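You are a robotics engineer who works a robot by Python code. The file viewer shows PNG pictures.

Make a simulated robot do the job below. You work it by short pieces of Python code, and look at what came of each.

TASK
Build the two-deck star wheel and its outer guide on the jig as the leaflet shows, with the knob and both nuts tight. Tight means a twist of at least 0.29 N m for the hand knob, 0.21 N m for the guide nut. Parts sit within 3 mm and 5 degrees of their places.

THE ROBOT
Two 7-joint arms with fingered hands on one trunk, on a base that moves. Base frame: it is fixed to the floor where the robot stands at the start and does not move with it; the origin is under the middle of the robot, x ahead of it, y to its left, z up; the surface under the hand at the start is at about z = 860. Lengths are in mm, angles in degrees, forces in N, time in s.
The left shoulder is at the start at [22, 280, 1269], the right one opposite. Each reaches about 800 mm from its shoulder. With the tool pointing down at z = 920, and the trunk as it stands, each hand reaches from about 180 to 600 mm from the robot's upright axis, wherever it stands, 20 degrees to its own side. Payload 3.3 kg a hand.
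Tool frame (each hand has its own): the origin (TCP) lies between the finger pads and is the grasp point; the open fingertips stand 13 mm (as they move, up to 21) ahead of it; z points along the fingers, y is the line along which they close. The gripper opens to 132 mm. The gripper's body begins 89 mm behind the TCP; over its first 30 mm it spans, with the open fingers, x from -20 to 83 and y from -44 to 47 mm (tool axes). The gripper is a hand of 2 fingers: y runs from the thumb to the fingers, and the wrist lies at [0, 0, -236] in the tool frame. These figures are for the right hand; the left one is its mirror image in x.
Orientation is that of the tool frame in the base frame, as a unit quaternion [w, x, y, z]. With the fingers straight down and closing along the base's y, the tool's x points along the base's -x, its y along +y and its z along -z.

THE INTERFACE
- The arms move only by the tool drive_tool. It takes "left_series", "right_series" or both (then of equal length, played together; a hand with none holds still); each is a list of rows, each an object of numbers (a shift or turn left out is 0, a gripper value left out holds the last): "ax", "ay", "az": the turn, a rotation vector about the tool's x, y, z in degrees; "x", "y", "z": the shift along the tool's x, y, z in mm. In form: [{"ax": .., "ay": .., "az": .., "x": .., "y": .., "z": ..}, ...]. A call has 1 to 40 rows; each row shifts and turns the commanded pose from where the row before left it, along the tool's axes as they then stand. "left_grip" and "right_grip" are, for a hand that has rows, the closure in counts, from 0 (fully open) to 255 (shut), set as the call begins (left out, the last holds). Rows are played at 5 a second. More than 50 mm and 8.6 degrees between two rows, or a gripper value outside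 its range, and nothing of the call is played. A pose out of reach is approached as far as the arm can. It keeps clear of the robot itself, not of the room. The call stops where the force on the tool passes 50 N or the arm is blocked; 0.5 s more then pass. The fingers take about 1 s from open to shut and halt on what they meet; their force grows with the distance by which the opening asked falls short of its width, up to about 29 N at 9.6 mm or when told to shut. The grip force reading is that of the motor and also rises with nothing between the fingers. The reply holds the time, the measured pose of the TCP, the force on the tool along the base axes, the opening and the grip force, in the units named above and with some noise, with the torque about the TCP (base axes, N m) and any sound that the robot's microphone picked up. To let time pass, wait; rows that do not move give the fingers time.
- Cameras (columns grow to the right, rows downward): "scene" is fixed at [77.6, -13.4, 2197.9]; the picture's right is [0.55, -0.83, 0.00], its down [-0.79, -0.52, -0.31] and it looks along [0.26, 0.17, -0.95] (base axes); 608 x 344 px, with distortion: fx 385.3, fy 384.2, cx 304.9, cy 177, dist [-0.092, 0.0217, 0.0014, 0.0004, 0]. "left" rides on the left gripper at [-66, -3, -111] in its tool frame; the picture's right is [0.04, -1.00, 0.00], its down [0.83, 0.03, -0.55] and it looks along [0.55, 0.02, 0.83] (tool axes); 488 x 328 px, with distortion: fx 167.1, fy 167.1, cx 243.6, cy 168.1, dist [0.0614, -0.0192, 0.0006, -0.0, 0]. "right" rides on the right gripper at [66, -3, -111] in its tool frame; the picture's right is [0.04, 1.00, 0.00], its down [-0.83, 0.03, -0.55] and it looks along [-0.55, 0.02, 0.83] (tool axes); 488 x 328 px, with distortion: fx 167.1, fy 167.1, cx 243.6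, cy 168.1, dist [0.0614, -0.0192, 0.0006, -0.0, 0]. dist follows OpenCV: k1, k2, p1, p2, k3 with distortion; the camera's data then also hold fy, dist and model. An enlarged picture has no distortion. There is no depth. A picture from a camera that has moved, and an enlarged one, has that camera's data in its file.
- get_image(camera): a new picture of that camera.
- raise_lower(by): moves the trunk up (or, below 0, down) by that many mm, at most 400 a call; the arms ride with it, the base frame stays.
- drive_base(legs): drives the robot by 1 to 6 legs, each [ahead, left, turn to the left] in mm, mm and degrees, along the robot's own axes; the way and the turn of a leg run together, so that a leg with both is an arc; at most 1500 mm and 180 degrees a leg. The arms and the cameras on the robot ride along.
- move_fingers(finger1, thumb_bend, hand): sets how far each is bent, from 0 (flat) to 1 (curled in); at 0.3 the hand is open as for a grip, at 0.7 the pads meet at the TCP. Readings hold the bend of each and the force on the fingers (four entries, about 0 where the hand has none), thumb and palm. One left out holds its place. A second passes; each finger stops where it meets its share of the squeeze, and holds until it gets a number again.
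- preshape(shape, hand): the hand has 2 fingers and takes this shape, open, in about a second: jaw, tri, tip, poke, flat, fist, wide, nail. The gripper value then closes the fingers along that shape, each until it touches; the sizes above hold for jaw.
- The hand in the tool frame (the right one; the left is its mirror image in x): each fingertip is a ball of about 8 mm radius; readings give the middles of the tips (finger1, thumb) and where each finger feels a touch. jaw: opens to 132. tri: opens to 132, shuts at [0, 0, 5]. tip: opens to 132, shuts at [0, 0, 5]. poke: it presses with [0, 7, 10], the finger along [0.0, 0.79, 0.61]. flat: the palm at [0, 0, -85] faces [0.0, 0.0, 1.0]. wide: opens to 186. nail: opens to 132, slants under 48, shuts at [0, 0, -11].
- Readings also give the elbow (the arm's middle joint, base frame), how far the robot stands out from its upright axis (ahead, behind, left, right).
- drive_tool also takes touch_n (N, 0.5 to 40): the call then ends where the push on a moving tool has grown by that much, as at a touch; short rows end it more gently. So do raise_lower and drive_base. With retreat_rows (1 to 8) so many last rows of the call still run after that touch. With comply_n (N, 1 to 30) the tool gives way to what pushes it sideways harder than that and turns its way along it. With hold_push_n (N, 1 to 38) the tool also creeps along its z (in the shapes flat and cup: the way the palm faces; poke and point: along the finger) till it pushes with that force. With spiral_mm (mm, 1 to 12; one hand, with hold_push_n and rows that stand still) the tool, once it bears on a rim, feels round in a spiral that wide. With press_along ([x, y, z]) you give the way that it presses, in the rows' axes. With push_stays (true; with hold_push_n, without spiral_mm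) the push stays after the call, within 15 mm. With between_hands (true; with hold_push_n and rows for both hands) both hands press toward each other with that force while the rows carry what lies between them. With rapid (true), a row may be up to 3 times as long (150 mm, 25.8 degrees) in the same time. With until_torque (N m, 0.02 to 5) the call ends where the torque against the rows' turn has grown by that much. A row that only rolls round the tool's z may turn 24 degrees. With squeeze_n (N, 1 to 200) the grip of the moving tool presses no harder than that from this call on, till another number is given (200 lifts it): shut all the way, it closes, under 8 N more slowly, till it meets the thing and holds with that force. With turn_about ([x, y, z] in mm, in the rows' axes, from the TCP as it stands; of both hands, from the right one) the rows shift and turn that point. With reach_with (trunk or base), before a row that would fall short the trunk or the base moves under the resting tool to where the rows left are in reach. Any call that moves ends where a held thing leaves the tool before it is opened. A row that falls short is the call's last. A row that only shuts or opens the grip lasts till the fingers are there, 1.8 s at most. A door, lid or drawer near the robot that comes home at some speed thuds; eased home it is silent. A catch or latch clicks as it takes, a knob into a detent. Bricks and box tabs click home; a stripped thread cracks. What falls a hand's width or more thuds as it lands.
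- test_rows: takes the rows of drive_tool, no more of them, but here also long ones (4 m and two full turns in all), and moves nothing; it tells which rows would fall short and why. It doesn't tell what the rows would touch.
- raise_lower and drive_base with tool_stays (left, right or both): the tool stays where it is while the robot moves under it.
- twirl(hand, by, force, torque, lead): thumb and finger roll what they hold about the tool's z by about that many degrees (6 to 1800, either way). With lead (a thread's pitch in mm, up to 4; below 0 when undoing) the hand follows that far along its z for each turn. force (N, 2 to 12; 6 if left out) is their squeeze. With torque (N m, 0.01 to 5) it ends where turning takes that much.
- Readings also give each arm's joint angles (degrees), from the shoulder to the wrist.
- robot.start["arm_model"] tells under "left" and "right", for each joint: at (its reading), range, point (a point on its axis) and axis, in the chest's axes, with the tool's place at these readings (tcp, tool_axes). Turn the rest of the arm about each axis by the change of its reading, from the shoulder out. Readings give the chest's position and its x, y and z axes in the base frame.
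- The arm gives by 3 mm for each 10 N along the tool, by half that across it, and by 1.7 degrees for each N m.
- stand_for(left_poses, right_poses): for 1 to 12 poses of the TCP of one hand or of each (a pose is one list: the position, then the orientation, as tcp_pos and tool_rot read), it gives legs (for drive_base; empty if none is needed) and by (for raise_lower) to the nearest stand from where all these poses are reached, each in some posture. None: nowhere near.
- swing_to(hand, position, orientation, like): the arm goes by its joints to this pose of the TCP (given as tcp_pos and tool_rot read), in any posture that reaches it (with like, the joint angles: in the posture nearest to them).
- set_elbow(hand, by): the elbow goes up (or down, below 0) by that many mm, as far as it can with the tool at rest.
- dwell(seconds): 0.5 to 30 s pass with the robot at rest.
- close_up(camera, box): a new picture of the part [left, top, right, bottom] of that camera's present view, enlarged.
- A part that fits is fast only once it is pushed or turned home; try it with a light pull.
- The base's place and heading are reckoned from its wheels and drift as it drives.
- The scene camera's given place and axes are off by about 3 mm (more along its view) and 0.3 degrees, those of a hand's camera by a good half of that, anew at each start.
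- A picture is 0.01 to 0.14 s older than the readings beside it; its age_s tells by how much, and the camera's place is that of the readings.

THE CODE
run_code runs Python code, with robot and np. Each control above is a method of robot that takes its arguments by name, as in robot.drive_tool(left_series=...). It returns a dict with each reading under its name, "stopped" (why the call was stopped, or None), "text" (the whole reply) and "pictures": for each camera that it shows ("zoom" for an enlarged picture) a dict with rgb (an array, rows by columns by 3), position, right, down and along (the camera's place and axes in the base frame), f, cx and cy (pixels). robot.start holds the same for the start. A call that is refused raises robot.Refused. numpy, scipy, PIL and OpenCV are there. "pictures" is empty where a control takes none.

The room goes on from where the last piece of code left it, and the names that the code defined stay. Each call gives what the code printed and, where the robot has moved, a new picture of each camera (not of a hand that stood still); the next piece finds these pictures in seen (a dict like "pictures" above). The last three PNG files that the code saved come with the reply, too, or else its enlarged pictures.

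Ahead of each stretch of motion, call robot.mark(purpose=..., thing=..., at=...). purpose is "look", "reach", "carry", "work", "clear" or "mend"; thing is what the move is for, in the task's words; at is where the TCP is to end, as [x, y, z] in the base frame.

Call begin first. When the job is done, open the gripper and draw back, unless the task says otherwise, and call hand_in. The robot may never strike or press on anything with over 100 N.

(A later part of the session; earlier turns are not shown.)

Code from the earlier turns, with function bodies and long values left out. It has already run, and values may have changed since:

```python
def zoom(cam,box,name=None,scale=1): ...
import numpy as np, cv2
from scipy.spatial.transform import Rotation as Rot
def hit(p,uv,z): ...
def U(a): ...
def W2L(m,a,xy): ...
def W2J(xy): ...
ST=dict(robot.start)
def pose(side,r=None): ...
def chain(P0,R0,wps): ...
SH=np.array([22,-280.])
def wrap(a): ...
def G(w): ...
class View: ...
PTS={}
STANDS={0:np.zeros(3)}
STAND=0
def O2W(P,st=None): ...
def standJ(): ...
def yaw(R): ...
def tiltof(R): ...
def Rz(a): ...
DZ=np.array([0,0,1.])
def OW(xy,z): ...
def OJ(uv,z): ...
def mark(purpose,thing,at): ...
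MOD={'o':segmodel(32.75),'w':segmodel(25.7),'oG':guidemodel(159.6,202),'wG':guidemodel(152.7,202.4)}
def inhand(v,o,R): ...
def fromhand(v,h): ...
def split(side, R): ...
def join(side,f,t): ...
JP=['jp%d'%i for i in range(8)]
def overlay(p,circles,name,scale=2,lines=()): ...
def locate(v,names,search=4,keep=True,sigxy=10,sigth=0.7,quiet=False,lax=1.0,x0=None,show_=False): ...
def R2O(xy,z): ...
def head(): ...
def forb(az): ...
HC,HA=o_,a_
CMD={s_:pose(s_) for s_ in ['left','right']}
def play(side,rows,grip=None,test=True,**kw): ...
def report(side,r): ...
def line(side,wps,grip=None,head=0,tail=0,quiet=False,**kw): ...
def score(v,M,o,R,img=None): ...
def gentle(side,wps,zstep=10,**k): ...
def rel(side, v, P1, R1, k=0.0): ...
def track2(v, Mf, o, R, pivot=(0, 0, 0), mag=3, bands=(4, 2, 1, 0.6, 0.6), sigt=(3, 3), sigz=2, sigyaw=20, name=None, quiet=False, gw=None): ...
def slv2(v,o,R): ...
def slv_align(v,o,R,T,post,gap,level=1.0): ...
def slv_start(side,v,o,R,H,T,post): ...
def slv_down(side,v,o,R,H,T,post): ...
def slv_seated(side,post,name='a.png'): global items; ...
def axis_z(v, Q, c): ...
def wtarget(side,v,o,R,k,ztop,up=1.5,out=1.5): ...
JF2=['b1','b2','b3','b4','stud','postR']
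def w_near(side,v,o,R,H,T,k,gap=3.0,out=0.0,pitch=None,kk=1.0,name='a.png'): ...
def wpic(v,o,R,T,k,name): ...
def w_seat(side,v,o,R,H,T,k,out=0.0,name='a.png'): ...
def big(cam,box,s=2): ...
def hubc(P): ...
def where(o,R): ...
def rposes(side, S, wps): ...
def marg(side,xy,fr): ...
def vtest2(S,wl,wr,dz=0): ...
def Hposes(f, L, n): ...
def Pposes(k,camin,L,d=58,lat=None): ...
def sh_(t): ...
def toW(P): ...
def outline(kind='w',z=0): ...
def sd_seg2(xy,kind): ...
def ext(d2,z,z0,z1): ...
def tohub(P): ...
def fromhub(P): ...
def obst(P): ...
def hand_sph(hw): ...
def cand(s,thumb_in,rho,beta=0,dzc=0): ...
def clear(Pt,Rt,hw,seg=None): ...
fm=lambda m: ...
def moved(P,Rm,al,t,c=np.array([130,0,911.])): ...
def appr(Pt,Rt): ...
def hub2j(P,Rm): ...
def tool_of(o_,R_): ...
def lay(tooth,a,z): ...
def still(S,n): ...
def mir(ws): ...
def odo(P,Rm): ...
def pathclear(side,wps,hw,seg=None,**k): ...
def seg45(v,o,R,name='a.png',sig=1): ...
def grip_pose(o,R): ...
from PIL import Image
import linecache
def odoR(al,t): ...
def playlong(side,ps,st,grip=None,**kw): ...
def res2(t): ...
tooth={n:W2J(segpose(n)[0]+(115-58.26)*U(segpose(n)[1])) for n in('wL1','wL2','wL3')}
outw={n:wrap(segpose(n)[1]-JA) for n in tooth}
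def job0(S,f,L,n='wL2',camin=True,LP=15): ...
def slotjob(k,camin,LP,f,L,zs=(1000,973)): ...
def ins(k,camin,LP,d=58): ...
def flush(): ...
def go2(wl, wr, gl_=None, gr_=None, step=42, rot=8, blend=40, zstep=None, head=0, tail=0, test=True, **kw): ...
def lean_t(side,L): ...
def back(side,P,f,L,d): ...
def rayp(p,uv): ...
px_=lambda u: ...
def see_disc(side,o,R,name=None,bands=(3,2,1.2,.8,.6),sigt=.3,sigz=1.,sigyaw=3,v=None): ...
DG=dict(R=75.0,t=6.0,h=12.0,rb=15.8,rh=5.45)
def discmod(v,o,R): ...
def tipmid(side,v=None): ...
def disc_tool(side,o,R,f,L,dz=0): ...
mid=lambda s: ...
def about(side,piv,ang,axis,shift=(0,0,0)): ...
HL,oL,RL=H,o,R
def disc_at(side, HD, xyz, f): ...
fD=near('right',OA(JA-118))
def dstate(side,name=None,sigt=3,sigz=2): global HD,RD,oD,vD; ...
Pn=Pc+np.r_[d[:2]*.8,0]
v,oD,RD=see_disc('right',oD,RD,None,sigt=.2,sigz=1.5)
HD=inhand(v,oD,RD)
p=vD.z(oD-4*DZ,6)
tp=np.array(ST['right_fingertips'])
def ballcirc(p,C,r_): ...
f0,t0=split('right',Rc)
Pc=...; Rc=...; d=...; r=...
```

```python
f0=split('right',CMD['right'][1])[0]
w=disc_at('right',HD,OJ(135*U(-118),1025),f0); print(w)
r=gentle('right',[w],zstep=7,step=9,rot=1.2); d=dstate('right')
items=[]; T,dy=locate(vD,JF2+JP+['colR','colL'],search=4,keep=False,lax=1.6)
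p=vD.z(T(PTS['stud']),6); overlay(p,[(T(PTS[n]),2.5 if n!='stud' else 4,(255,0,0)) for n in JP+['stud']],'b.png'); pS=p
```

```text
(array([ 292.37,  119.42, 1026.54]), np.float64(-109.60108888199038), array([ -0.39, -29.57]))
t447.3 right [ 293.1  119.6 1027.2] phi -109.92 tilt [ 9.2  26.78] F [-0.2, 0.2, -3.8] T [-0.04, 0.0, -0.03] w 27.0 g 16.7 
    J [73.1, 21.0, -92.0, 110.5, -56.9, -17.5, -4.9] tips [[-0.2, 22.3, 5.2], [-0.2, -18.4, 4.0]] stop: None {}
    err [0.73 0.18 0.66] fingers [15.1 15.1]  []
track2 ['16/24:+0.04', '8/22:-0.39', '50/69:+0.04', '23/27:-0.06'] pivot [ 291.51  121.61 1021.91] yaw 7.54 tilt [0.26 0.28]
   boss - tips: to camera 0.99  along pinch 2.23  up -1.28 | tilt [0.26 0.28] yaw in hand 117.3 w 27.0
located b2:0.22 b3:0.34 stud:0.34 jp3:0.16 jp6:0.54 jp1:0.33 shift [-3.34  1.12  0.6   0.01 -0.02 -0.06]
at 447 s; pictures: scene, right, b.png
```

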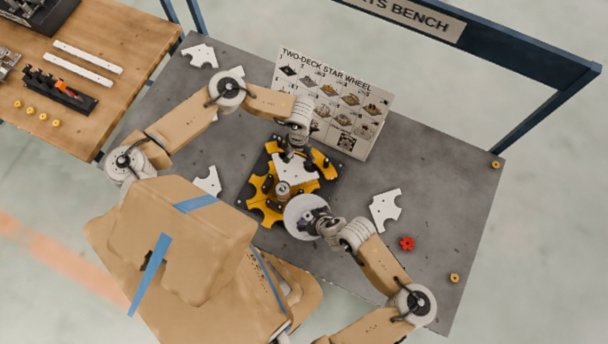

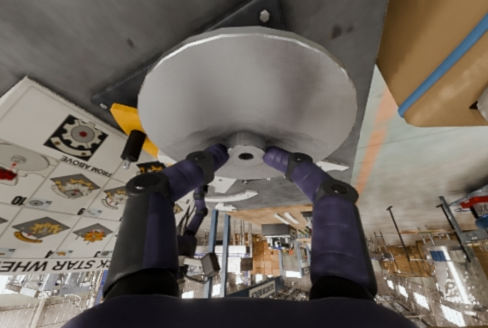

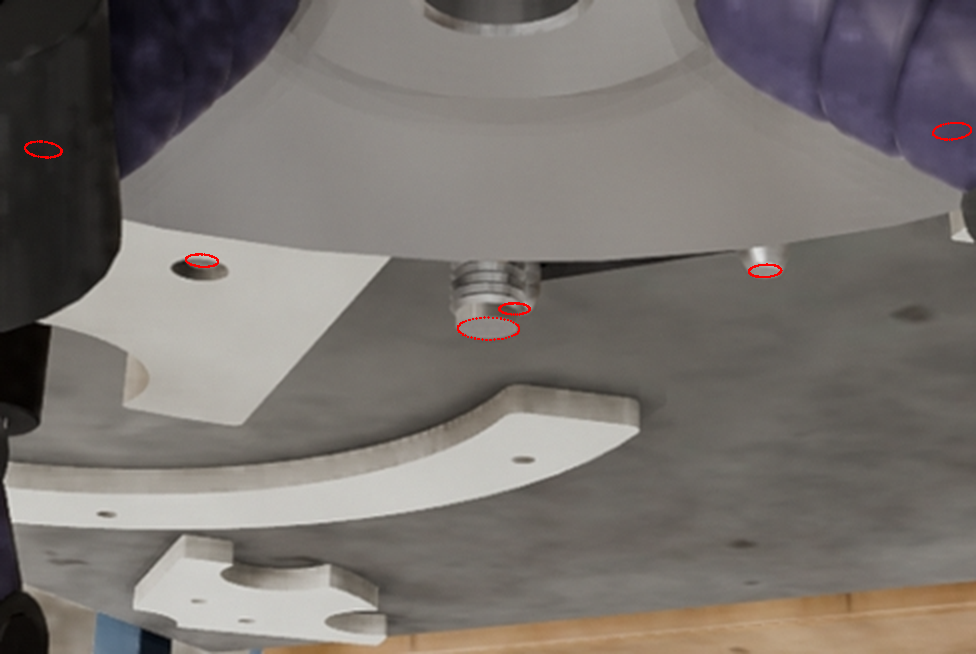

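```python
Sd=T(PTS['stud']); TR=T; print(Sd)
w=disc_at('right',HD,Sd+[0,0,18+5.5],f0); print(w)
r=gentle('right',[(w[0]+np.r_[30*U(f0),3],f0,w[2]),w],zstep=7,step=9,rot=1.2,blend=15); d=dstate('right'); report('left',r)
items=[]; T,dy=locate(vD,JF2+JP+['colR','colL'],search=3,keep=False,lax=1.6,x0=np.array([-3.34,1.12,.6,0,0,0]))
hb=oD+RD@[0,0,-18]; print('hole bottom - stud (last look)',hb-Sd,'(this look)',hb-T(PTS['stud']))
sv=View('scene'); p=sv.z(O2W(oD),6); Image.fromarray(p['rgb']).resize((1216,688),Image.LANCZOS).save('a.png')
vl=View('left'); Image.fromarray(vl.p['rgb']).resize((976,656),Image.LANCZOS).save('b.png')
```

```text
[332.12 249.11 997.93]
(array([ 333.77,  247.02, 1023.08]), np.float64(-109.60108888199038), array([ -0.26, -29.96]))
t451.9 right [ 334.   248.3 1023.3] phi -109.77 tilt [ 9.54 27.02] F [0.4, -0.4, -3.8] T [-0.04, 0.0, 0.0] w 27.0 g 16.9 
    J [72.8, -5.0, -92.3, 84.1, -56.1, -16.8, -5.1] tips [[0.0, 21.7, 4.3], [-0.1, -19.6, 4.4]] stop: None {}
    err [0.23 1.28 0.22] fingers [14.6 14.6]  []
track2 ['14/24:+0.08', '9/22:-0.39', '47/72:+0.03', '19/24:-0.06'] pivot [ 332.58  249.57 1017.27] yaw 7.98 tilt [1.6 0.1]
   boss - tips: to camera 1.04  along pinch 1.71  up -1.49 | tilt [1.6 0.1] yaw in hand 117.7 w 27.0
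t451.9 left [450.  267.4 973.3] phi -172.89 tilt [-5.11 -0.89] F [-2.2, -1.8, 0.5] T [-0.02, 0.0, 0.03] w 39.5 g 28.9 
    J [85.8, 11.4, -112.9, 66.9, -67.2, 10.1, 78.9] tips [[0.4, 29.0, 4.8], [0.5, -23.9, 4.2]] stop: None {}
    err [0.48 1.5  0.23] fingers [27.9 27.1]  []
located jp3:0.09 jp5:0.02 postR:0.06 jp1:1.18! jp2:1.39! shift [-5.42 -1.57  1.25  0.05  0.04  0.67]
hole bottom - stud (last look) [0.07 0.43 5.35] (this look) [2.33 3.04 4.74]
at 452 s; pictures: scene, right, a.png, b.png
```

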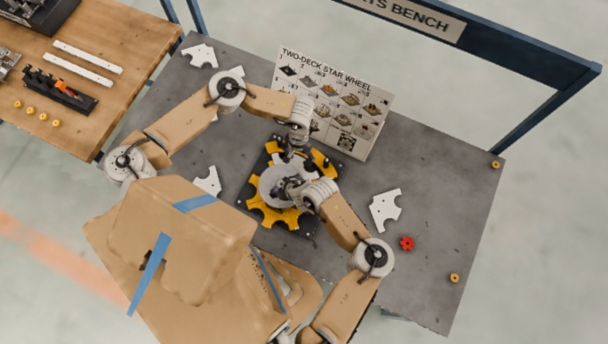

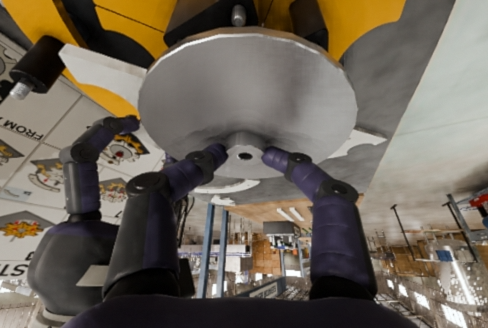

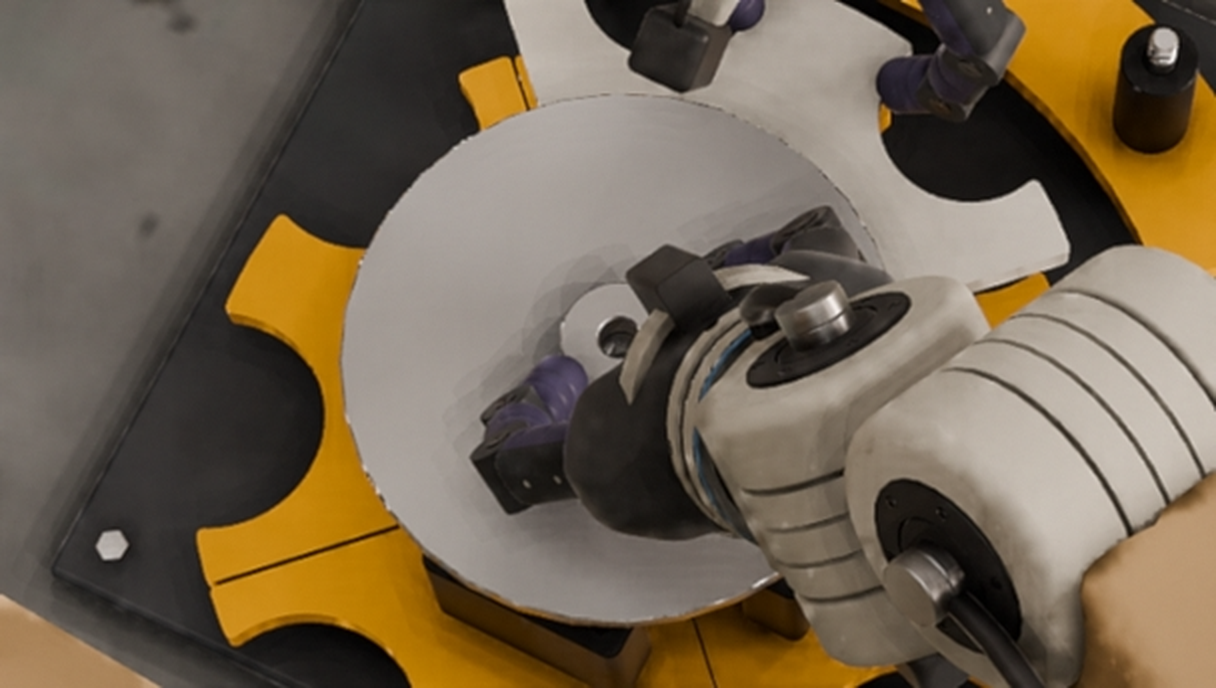

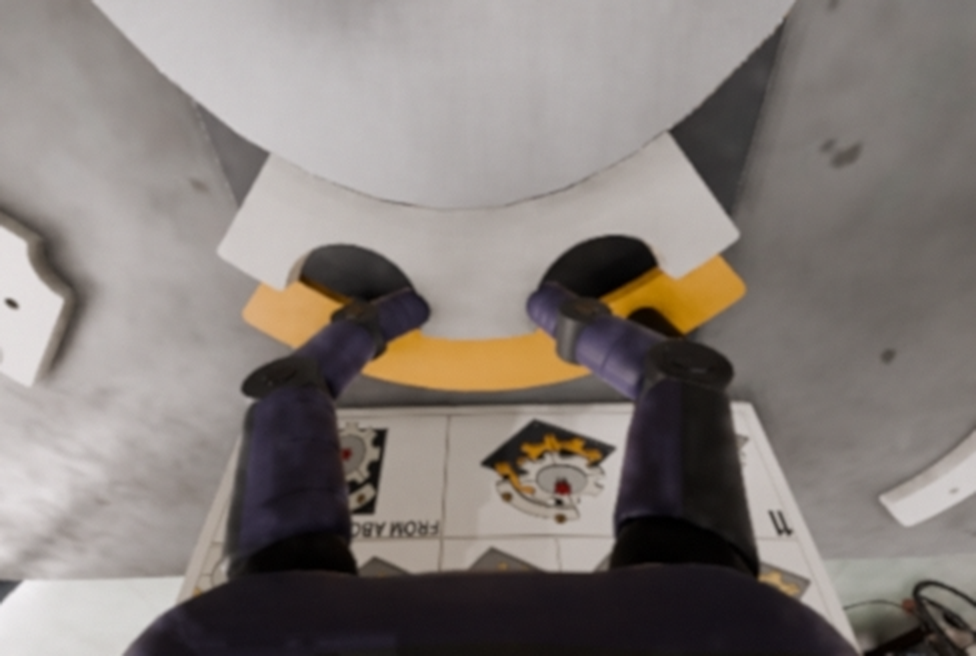

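```python
def rimfit(v,c,ztop,R0,name=None,mag=3,bands=(5,3,1.5,.8),sigz=.3):
    def M(v,o,R):
        X,N,Gp=discmod(v,o,R); k=Gp>=2; return X[k],N[k],Gp[k]-2
    return track2(v,M,np.r_[c[:2],ztop],R0,pivot=(0,0,-11),mag=mag,sigt=(.2,.2),sigz=sigz,sigyaw=3,bands=bands,name=name)
DG.update(h=11.2,t=6.2)
d=dstate('right')
o,R=fromhand(vl,HL); o,R=track2(vl,lambda *a_:MOD['w'],o,R,pivot=(115,0,0),sigt=(.3,.3),sigz=.5,sigyaw=1,bands=(1.5,1,.6)); print('segment origin (left cam)',o)
zrel=oD[2]-Sd[2]+997.3-971.2
ol,Rl=rimfit(vl,o,o[2]+zrel,RD,'a.png'); print('disc - segment origin',ol+Rl@[0,0,-18]-o)
sv=View('scene'); items=[]
ST0=STANDS[STAND].copy()
os_,Rs_=rimfit(sv,O2W(oD),997.3+oD[2]-Sd[2],RD,'b.png',mag=6,bands=(8,5,3,2,1.5)); 
fs=[]
for n,r_ in[('b1',5),('b2',5),('b3',5),('b4',5),('postR',3)]:
    try: q,rr,e=sv.circ(PTS[n],r_,1,search=8,lab=n); fs.append(q-PTS[n]); print(n,q-PTS[n],rr,e)
    except Exception as ex: print(n,ex)
print('disc (scene) - stud',os_+Rs_@[0,0,-18]-PTS['stud'])
```

```text
track2 ['21/24:+0.02', '10/22:-0.44', '52/72:-0.02', '2/24:+0.45'] pivot [ 332.88  250.22 1016.62] yaw 7.76 tilt [1.73 0.43]
   boss - tips: to camera 0.32  along pinch 1.65  up -2.15 | tilt [1.73 0.43] yaw in hand 117.5 w 27.0
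track2 ['3/72:+0.33', '59/68:-0.01', '22/48:-0.01', '0/16:+9.00'] pivot [449.92 263.83 970.64] yaw 6.76 tilt [ 0.08 -0.03]
segment origin (left cam) [335.72 250.3  970.79]
track2 ['27/96:-0.01'] pivot [ 335.16  250.52 1008.94] yaw 8.10 tilt [1.61 0.47]
disc - segment origin [-0.76  0.16 31.15]
track2 ['32/54:+0.07', '11/42:+0.18'] pivot [ 345.62  249.8  1008.99] yaw 4.84 tilt [1.62 0.4 ]
b1 [-7.47 -4.11  0.  ] 4.5605935585206865 0.31287840216999907
b2 [-1.63 -8.37  0.  ] 5.096405478862358 0.6020250512700507
b3 [ 4.78 -7.73  0.  ] 5.019646197911105 0.6748092990763146
b4 [ 8.32 -1.98  0.  ] 4.425227944958673 0.39258093251100323
postR [-4.23  5.17  0.  ] 3.39232748374732 0.2035919024765227
disc (scene) - stud [0.21 0.98 4.7 ]
at 452 s; pictures: a.png, b.png
```

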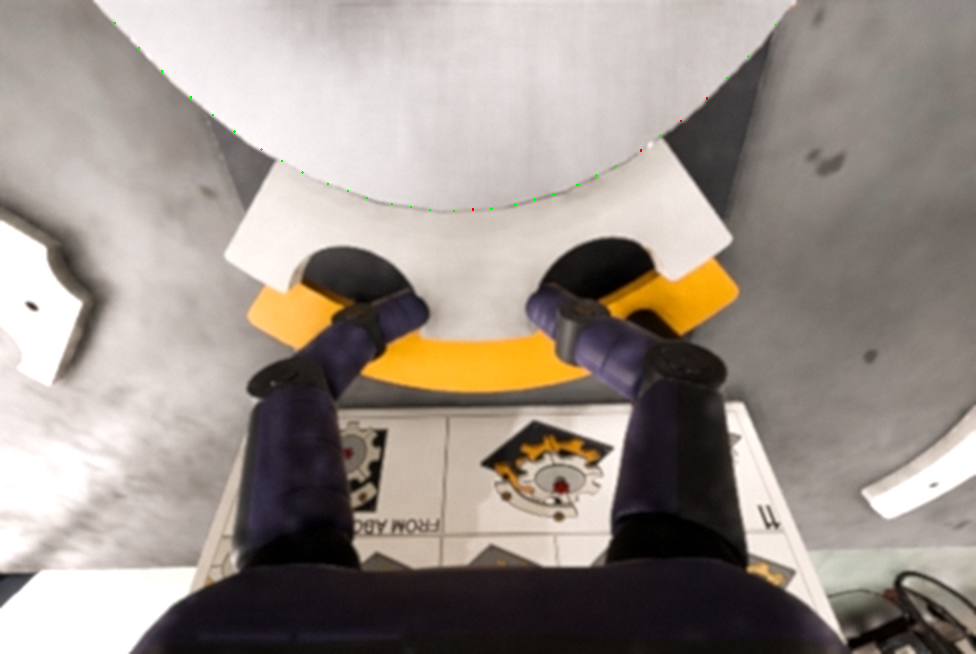

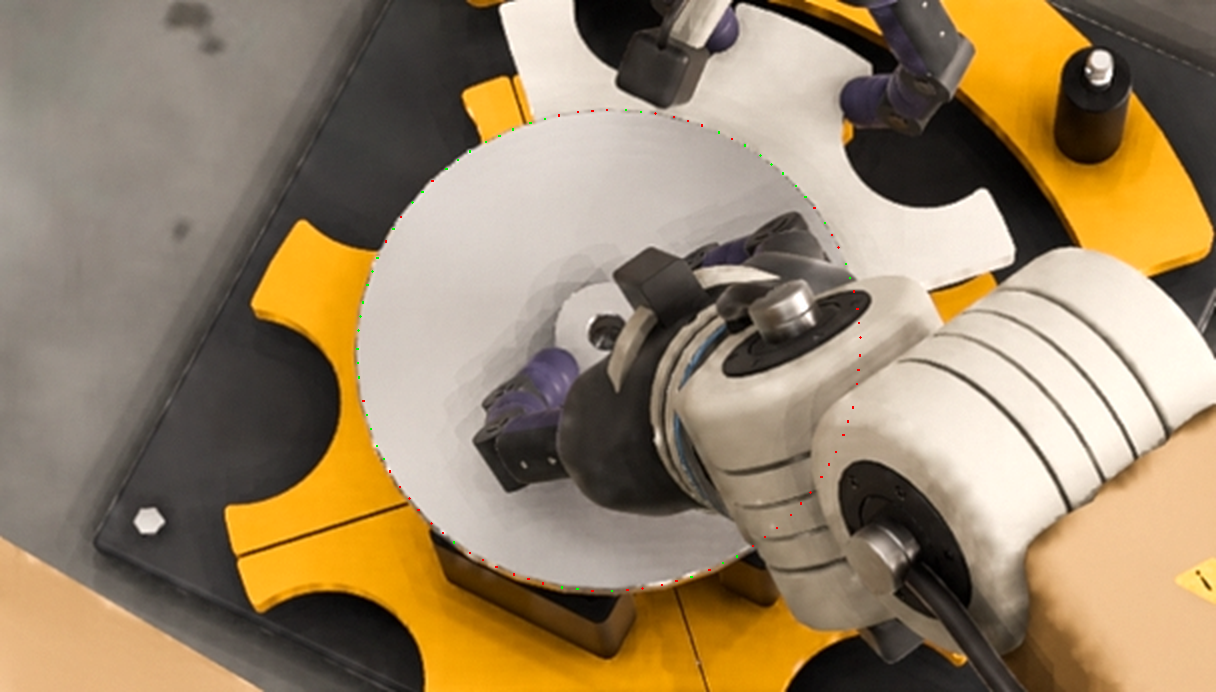

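```python
DG.update(h=12,t=5.4); d=dstate('right')
w=disc_at('right',HD,np.r_[Sd[:2]+[0.2,-0.1],oD[2]],split('right',vD.R)[0]); Pn,Rn=rel('right',vD,w[0],join('right',w[1],w[2]),0.2)
hdown=oD[2]-18-(Sd[2]-997.3+971.4+4.3); print(hdown)
r=line('right',[(Pn-2*DZ,Rn,2),(Pn-10*DZ,Rn,4),(Pn-hdown*DZ,Rn,5)],touch_n=2.2,tail=1); d=dstate('right','a.png'); print('bottom over seat',oD[2]-18-(Sd[2]-997.3+971.4),oD[:2]-Sd[:2])
```

```text
track2 ['20/24:+0.08', '8/22:-0.51', '43/72:+0.04', '22/24:-0.05'] pivot [ 332.71  249.55 1017.26] yaw 7.77 tilt [1.65 0.07]
   boss - tips: to camera 1.01  along pinch 1.59  up -1.51 | tilt [1.65 0.07] yaw in hand 117.5 w 27.0
26.928687750889367
t454.6 right [334.1 247.  996.9] phi -109.31 tilt [10.76 26.8 ] F [-0.1, -0.5, -3.6] T [-0.04, -0.01, 0.0] w 27.0 g 17.1 
    J [69.6, -4.7, -95.0, 82.6, -51.7, -19.6, -8.7] tips [[0.0, 21.7, 4.3], [-0.1, -19.6, 4.4]] stop: None {}
    err [ 0.91 -0.02  0.69] fingers [15.3 15.3]  []
track2 ['11/24:-0.04', '14/22:+0.05', '53/69:+0.00', '5/27:-0.27'] pivot [333.52 249.88 990.72] yaw 6.67 tilt [0.56 1.12]
   boss - tips: to camera 0.06  along pinch 1.91  up -1.65 | tilt [0.56 1.12] yaw in hand 116.3 w 27.0
bottom over seat 4.690073973261633 [1.44 0.84]
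at 455 s; pictures: scene, right, a.png
```

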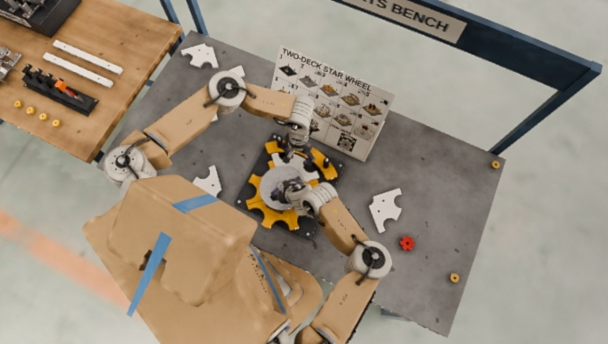

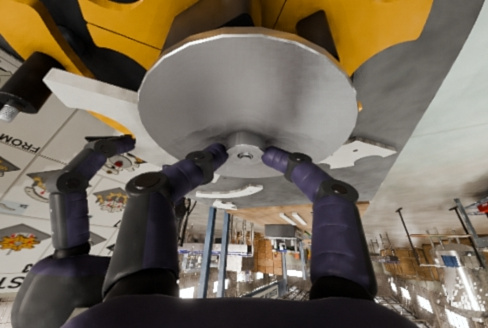

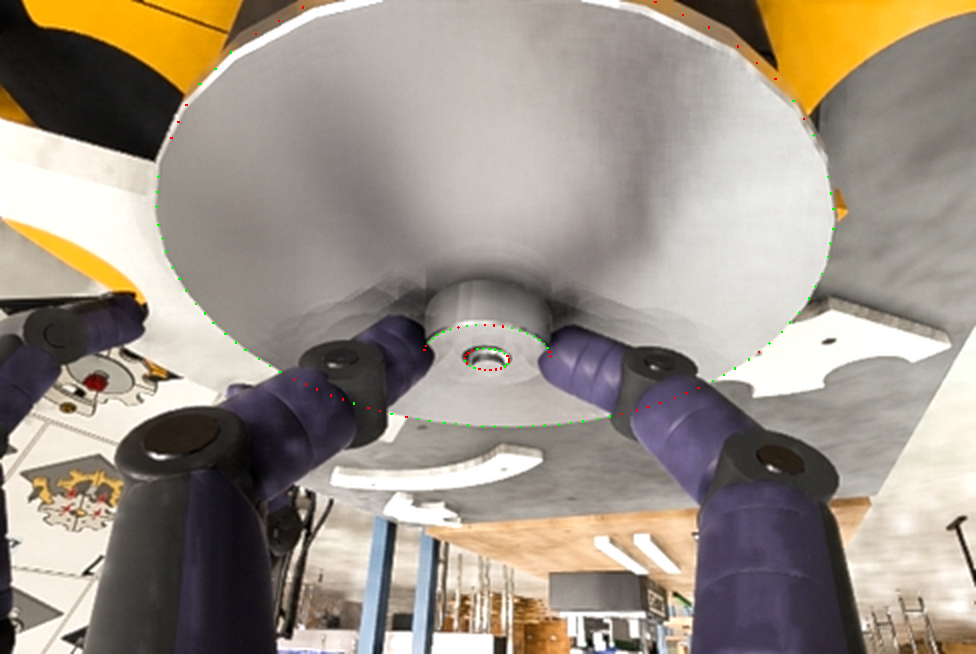

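```python
def segstate(vl,o,R,name=None,rng=np.arange(-3,26,1.5),ft=None):
    # pitch search about the block's outer edge, on the part of the outline outside the disc
    def M(v,o_,R_):
        X,N,Gp=MOD['w']; k=(np.hypot(X[:,0],X[:,1])>80)&(Gp>0); return X[k],N[k],Gp[k]-1
    piv=np.array([68.3,0,-10]); a=yaw(R); c=o+R@piv; Mm=M(0,0,0); p=vl.z(o+R@[105,0,0],1.5); best=[]
    for pit in rng:
        Rq=Rz(a)@Rot.from_euler('y',pit,degrees=True).as_matrix()
        for dx in(-1.5,0,1.5):
            oq=c-Rq@piv+dx*np.r_[U(a),0]; best.append((score(vl,Mm,oq,Rq,p),pit,dx))
    _,pit,dx=max(best); Rq=Rz(a)@Rot.from_euler('y',pit,degrees=True).as_matrix(); oq=c-Rq@piv+dx*np.r_[U(a),0]
    o2,R2=track2(vl,M,oq,Rq,pivot=piv,sigt=(1,3),sigz=.7,sigyaw=1,bands=(3,2,1,.6),name=name,quiet=True)
    print('tips by %.1f roll %.1f yaw %.2f'%(np.degrees(np.arcsin(-R2[2,0])),np.degrees(np.arcsin(R2[2,1])),yaw(R2)),'edge point moved',Rz(-a)@(o2+R2@piv-c)); return o2,R2
vl=View('left'); oS0,RS0=segstate(vl,*fromhand(vl,HL))
mark('clear','white segment',CMD['left'][0])
r=play('left',[dict(x=0.)]*4,grip=G(53)); report('left',r)
vl=View('left'); o,R=segstate(vl,oS0,RS0,'a.png')
```

```text
tips by 0.2 roll 0.0 yaw 6.80 edge point moved [-0.11 -0.21 -0.07]
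t456.8 left [451.3 267.5 973.8] phi -172.89 tilt [-5.11 -0.89] F [0.0, -0.2, -0.3] T [-0.01, 0.01, -0.05] w 54.0 g 0.1 
    J [85.8, 11.2, -112.8, 66.9, -67.2, 10.1, 79.0] tips [[-0.2, 34.7, 5.2], [0.0, -35.2, 4.3]] stop: None {}
    err [1.74 0.68 0.5 ] fingers [0.1 0. ] [-0.37, -0.32, -0.06] []
tips by 6.0 roll -0.0 yaw 6.81 edge point moved [ 0.92  0.15 -0.19]
at 457 s; pictures: scene, left, a.png
```

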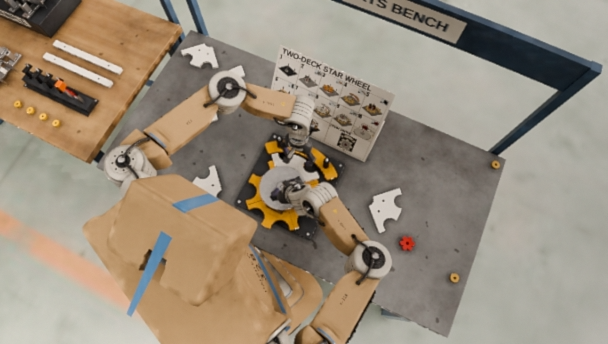

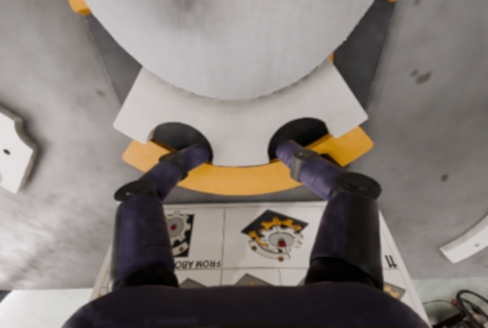

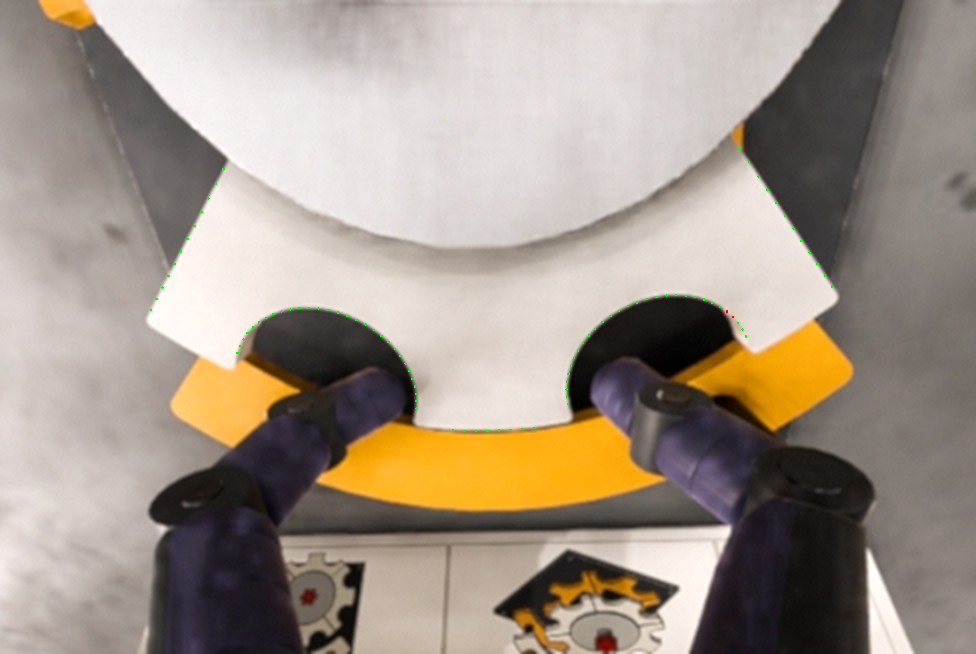

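```python
mark('work','clamp disc',CMD['right'][0]+9*DZ)
def over_seat(): return oD[2]-18-(Sd[2]-997.3+971.4)
for dz in(5,4.5):
    Pc,Rc=CMD['right']; r=line('right',[(Pc+dz*DZ,Rc,4)],tail=2,quiet=True); d=dstate('right'); print('disc over seat %.1f'%over_seat(),r['stopped'],ST['right_force'],'-> nose would allow %.1f'%np.degrees(np.arcsin((over_seat()+.2)/48.3)))
    vl=View('left'); o,R=segstate(vl,oS0,RS0,'a.png')
    if r['stopped']: break
p=vD.z(o+R@[60,-40,0],3); Image.fromarray(p['rgb']).resize((976,656),Image.LANCZOS).save('b.png')
```

```text
track2 ['19/24:+0.08', '10/22:-0.47', '44/69:+0.08', '24/27:-0.07'] pivot [333.46 248.45 995.27] yaw 5.98 tilt [-0.2  -0.37]
   boss - tips: to camera 0.97  along pinch 1.92  up -1.88 | tilt [-0.2  -0.37] yaw in hand 115.7 w 26.9
disc over seat 9.2 None [0.1, -0.2, -3.1] -> nose would allow 11.3
tips by 11.5 roll -0.0 yaw 6.81 edge point moved [ 0.62 -0.08 -0.29]
track2 ['19/24:+0.11', '9/22:-0.56', '51/69:+0.03', '23/27:-0.06'] pivot [332.79 248.08 999.12] yaw 6.07 tilt [-0.09 -0.29]
   boss - tips: to camera 1.00  along pinch 1.78  up -1.77 | tilt [-0.09 -0.29] yaw in hand 115.7 w 26.9
disc over seat 13.1 None [0.7, 0.4, -3.3] -> nose would allow 16.0
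tips by 17.5 roll 0.0 yaw 6.80 edge point moved [ 0.35 -0.23 -0.32]
at 459 s; pictures: scene, right, a.png, b.png
```

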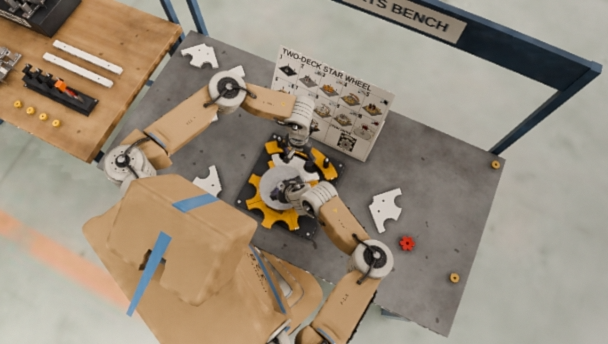

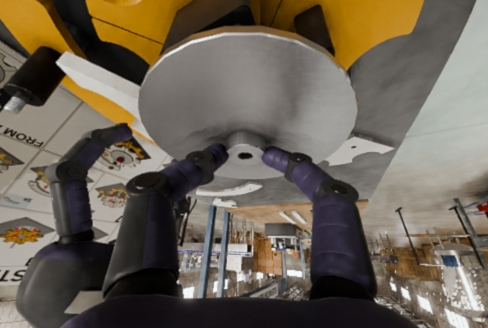

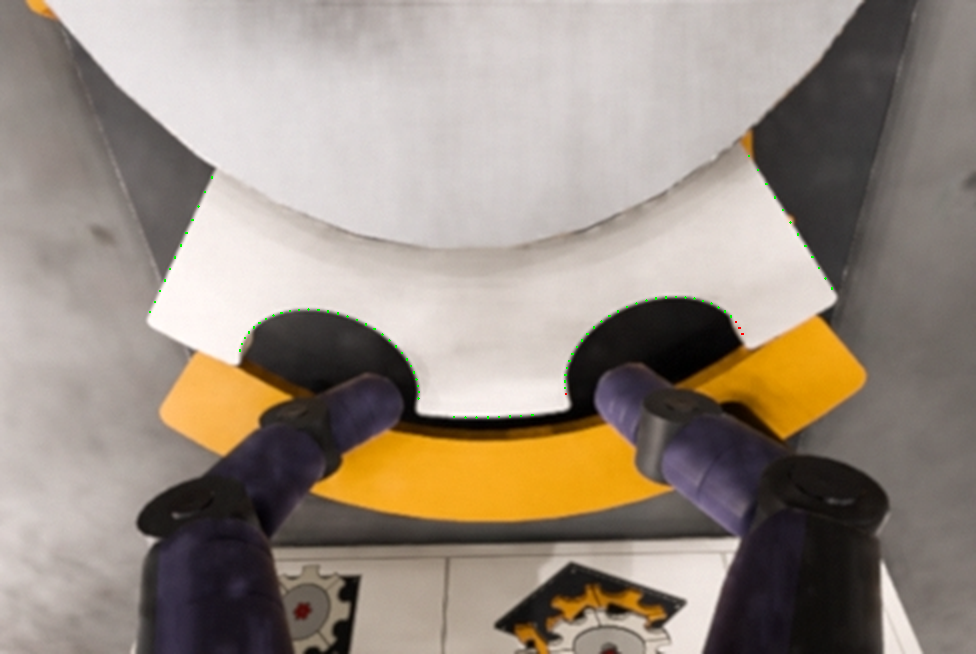

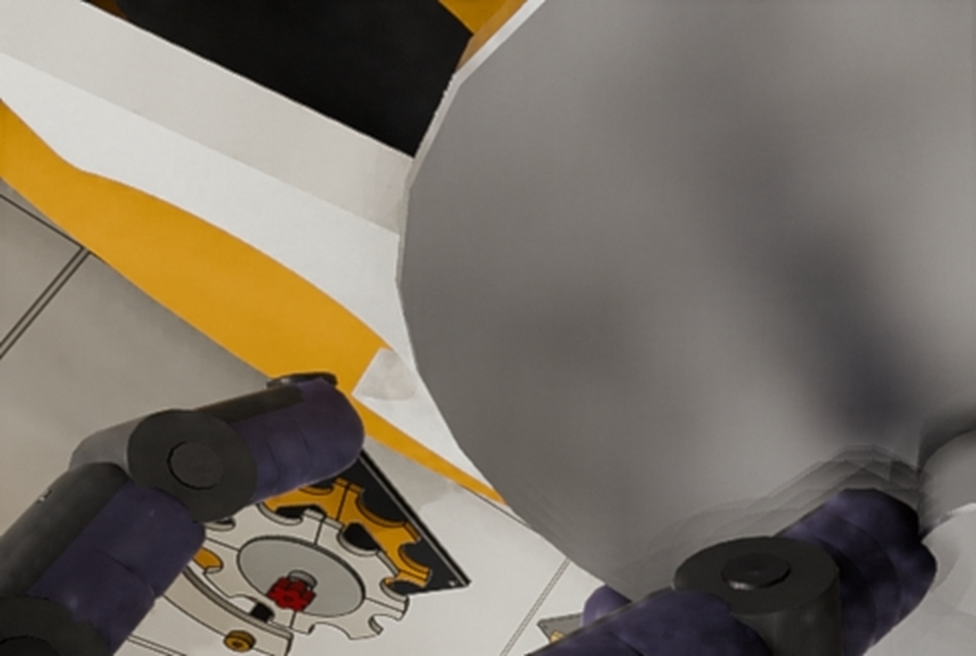

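```python
Pc,Rc=CMD['right']; mark('work','clamp disc',Pc-13.5*DZ)
r=line('right',[(Pc-10*DZ,Rc,4),(Pc-16*DZ,Rc,4)],touch_n=3); d=dstate('right'); print('disc over seat %.1f'%over_seat(),oD)
vl=View('left'); o,R=segstate(vl,oS0,RS0,'a.png')
```

```text
t461.6 right [334.1 247.6 992.7] phi -109.31 tilt [10.76 26.8 ] F [0.2, 1.0, -1.7] T [0.03, 0.05, 0.01] w 26.9 g 17.1 
    J [69.6, -4.6, -96.5, 82.6, -50.2, -19.3, -8.7] tips [[0.4, 22.1, 4.3], [-0.1, -19.6, 4.4]] stop: stopped in row 8 (right hand): the force on the tool changed by as much as was asked; the commanded pose now lies on the row's line, as far along as the tool got {}
    err [0.06 1.31 0.  ] fingers [15.3 15.8]  []
track2 ['14/24:-0.07', '9/22:-0.47', '53/69:+0.04', '25/27:-0.06'] pivot [332.76 249.41 986.58] yaw 5.44 tilt [-0.04 -0.21]
   boss - tips: to camera 0.89  along pinch 2.04  up -1.71 | tilt [-0.04 -0.21] yaw in hand 115.1 w 26.9
disc over seat 0.6 [332.76 249.4  990.58]
tips by 0.4 roll 0.0 yaw 6.61 edge point moved [ 0.64 -0.23 -0.26]
at 462 s; pictures: scene, right, a.png
```

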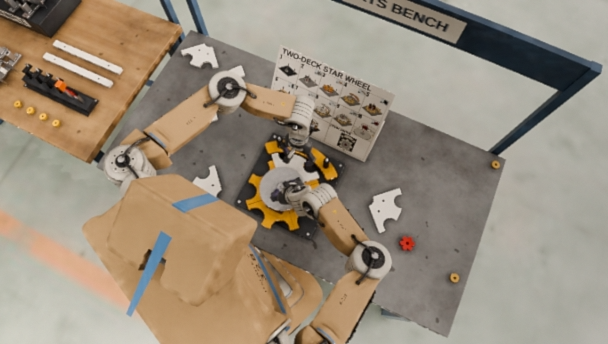

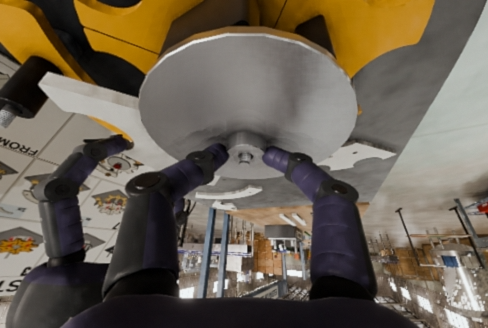

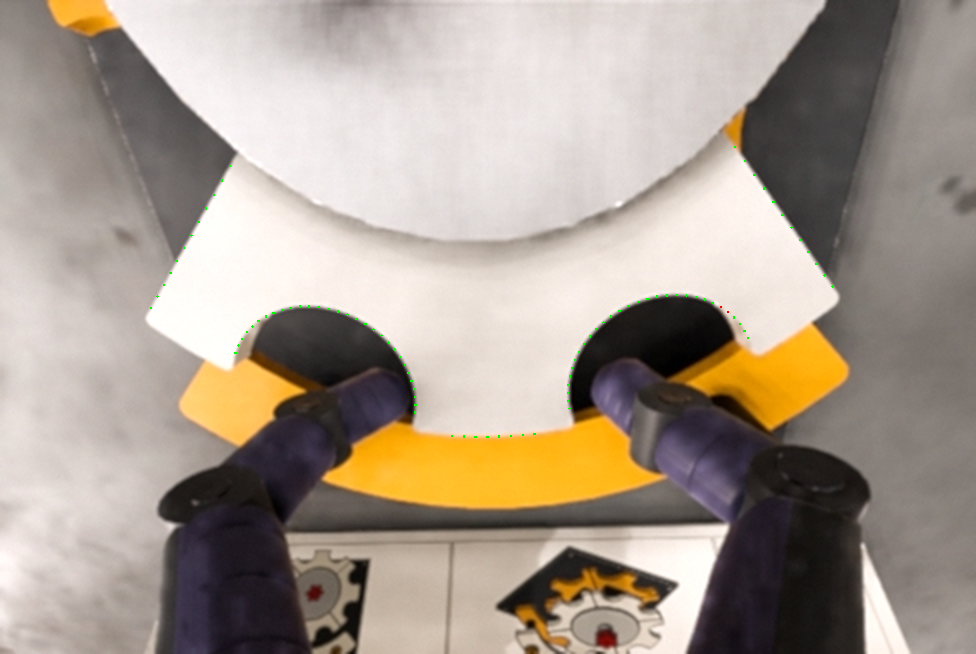

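```python
def vt1(side,S,wps):
    # one hand only, from its present pose
    sg=1 if side=='right' else -1; ws=rposes(side,S,wps); P0,R0=pose(side); f0,t0=split(side,R0); xy0=W2L(np.array(ST['robot x, y, heading'][:2]),head(),P0[:2])
    m0,az0,_=marg(side,xy0,f0-head()); m1,az1,r1=marg(side,ws[0][0],ws[0][2])
    F=lambda az,m:head()+sg*(forb(az)+180+m); off=360*np.round((f0-F(az0,m0))/360); keys=[(P0+60*DZ,f0,t0[1]*sg,0)]
    for s in(.2,.4,.6,.8,1):
        az=az0+(az1-az0)*s; keys.append((R2O((SH+380*U(az))*[1,sg],1040),F(az,m0+(m1-m0)*s)+off,0,0))
    k=F(az1,m1)+off-(ws[0][2]+head()); keys+=[(R2O(xy,z),fr+head()+k,L,ro) for xy,z,fr,L,ro in ws]
    rows=chain(P0,R0,[(P,join(side,f,(ro*sg,L*sg))) for P,f,L,ro in keys])
    try: t=robot.test_rows(**{side+'_series':rows})['text'].split('\n')[0]
    except robot.Refused as e: return str(e)
    return ('ok' if 'every row' in t else t[27:100]),int(m1),int(az1),int(r1)
g=tooth['wL3']; a=outw['wL3']
for S in [(-345,300,-80),(-345,300,-65),(-345,280,-55),(-345,300,-55),(-345,300,-45),(-345,320,-50),(-345,320,-40),(-345,260,-65)]:
    print(S,[vt1('left',S,[(g,920,a+c,0),(g,869,a+c,0),(g,930,a+c,7*s),(g-[60,30],1000,a+c,10*s)]) for c,s in((180,1),(0,-1))])
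sv=View('scene'); p=zoom('scene',(60,100,300,344),'a.png',2)
```

```text
(-345, 300, -80) [(' row 7, 8, 9 (row 7: joint 3, 7 at its end (1 is at the shoulder); short ', 142, -110, 491), (' row 7, 8, 9 (row 7: joint 3 at its end (1 is at the shoulder); short by ', -37, -110, 491)]
(-345, 300, -65) [('ok', 139, -87, 474), ('ok', -40, -87, 474)]
(-345, 280, -55) [('ok', 138, -73, 485), ('ok', -41, -73, 485)]
(-345, 300, -55) [('ok', 136, -71, 479), ('ok', -43, -71, 479)]
(-345, 300, -45) [(' row 8 (row 8: joint 3 at its end (1 is at the shoulder); short by 10.0 m', 134, -56, 497), (' row 8 (row 8: joint 3 at its end (1 is at the shoulder); short by 14.0 m', -45, -56, 497)]
(-345, 320, -50) [('ok', 133, -61, 482), ('ok', -46, -61, 482)]
(-345, 320, -40) [(' row 8 (row 8: joint 3 at its end (1 is at the shoulder); short by 43.0 m', 131, -46, 508), (' row 8 (row 8: joint 3 at its end (1 is at the shoulder); short by 44.0 m', -48, -46, 508)]
(-345, 260, -65) [(' row 8 (row 8: the arm is stretched; short by 10.0 mm and 0.0 degrees; an', 142, -91, 490), (' row 8 (row 8: the arm is stretched; short by 8.0 mm and 0.0 degrees; ano', -37, -91, 490)]
at 462 s; pictures: scene, a.png
```

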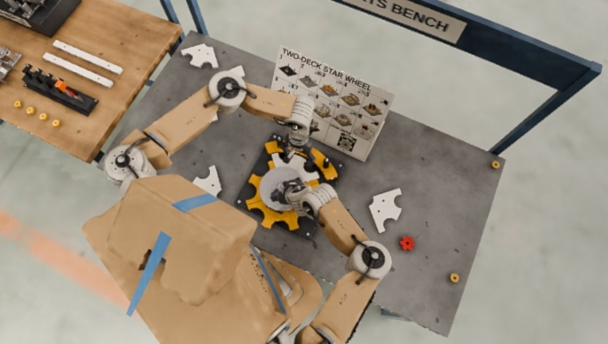

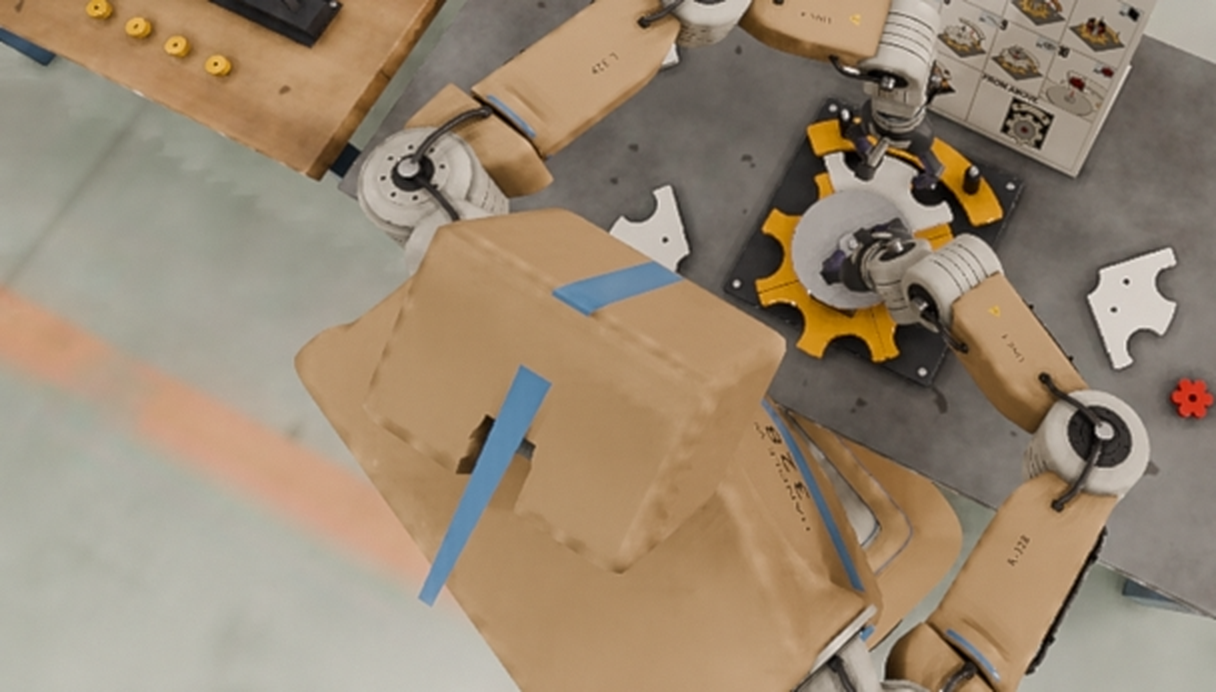

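```python
ks=[k for k in linecache.cache if not k.startswith('/')]
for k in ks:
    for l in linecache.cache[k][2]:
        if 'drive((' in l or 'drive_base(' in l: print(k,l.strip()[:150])
st0=robot.start['pictures']['scene']; Image.fromarray(st0['rgb']).resize((1216,688),Image.LANCZOS).save('a.png')
for u in[(183,217),(180,212),(140,195),(386,317),(395,318)]: print(u,[W2J(hit(sv.p,np.array(u,float),z)[:2]).round() for z in(0,200)])
sj=standJ()
for u in[(249,208),(245,198),(240,225),(232,190)]: print('base',u,[W2L(sj[:2],sj[2],W2J(hit(sv.p,np.array(u,float)+[0,0],z)[:2])).round() for z in(100,300)])
p=zoom('scene',(230,220,350,330),'b.png',2)
for u in[(323,300),(318,280),(310,315),(300,270)]: print('base',u,[W2L(sj[:2],sj[2],W2J(hit(sv.p,np.array(u,float),z)[:2])).round() for z in(100,300)])
```

```text
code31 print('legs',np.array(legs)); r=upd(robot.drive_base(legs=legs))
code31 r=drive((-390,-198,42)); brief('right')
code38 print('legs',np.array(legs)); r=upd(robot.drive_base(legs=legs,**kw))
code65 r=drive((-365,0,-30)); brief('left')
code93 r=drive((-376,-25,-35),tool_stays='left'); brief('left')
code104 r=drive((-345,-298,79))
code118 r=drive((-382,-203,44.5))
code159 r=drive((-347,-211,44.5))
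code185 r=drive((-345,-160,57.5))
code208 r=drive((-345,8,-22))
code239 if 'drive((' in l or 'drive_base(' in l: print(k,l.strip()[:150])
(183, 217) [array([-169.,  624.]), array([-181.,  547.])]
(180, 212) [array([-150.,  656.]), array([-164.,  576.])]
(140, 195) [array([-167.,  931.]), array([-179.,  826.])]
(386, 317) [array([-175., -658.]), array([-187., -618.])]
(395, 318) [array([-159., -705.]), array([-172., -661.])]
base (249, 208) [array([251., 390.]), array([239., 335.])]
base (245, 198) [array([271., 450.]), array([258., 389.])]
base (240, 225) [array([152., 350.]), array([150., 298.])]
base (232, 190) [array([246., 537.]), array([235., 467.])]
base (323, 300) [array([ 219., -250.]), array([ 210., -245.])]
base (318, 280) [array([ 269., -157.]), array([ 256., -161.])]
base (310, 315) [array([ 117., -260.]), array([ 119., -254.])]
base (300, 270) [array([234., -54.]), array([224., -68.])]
at 462 s; pictures: a.png, b.png
```

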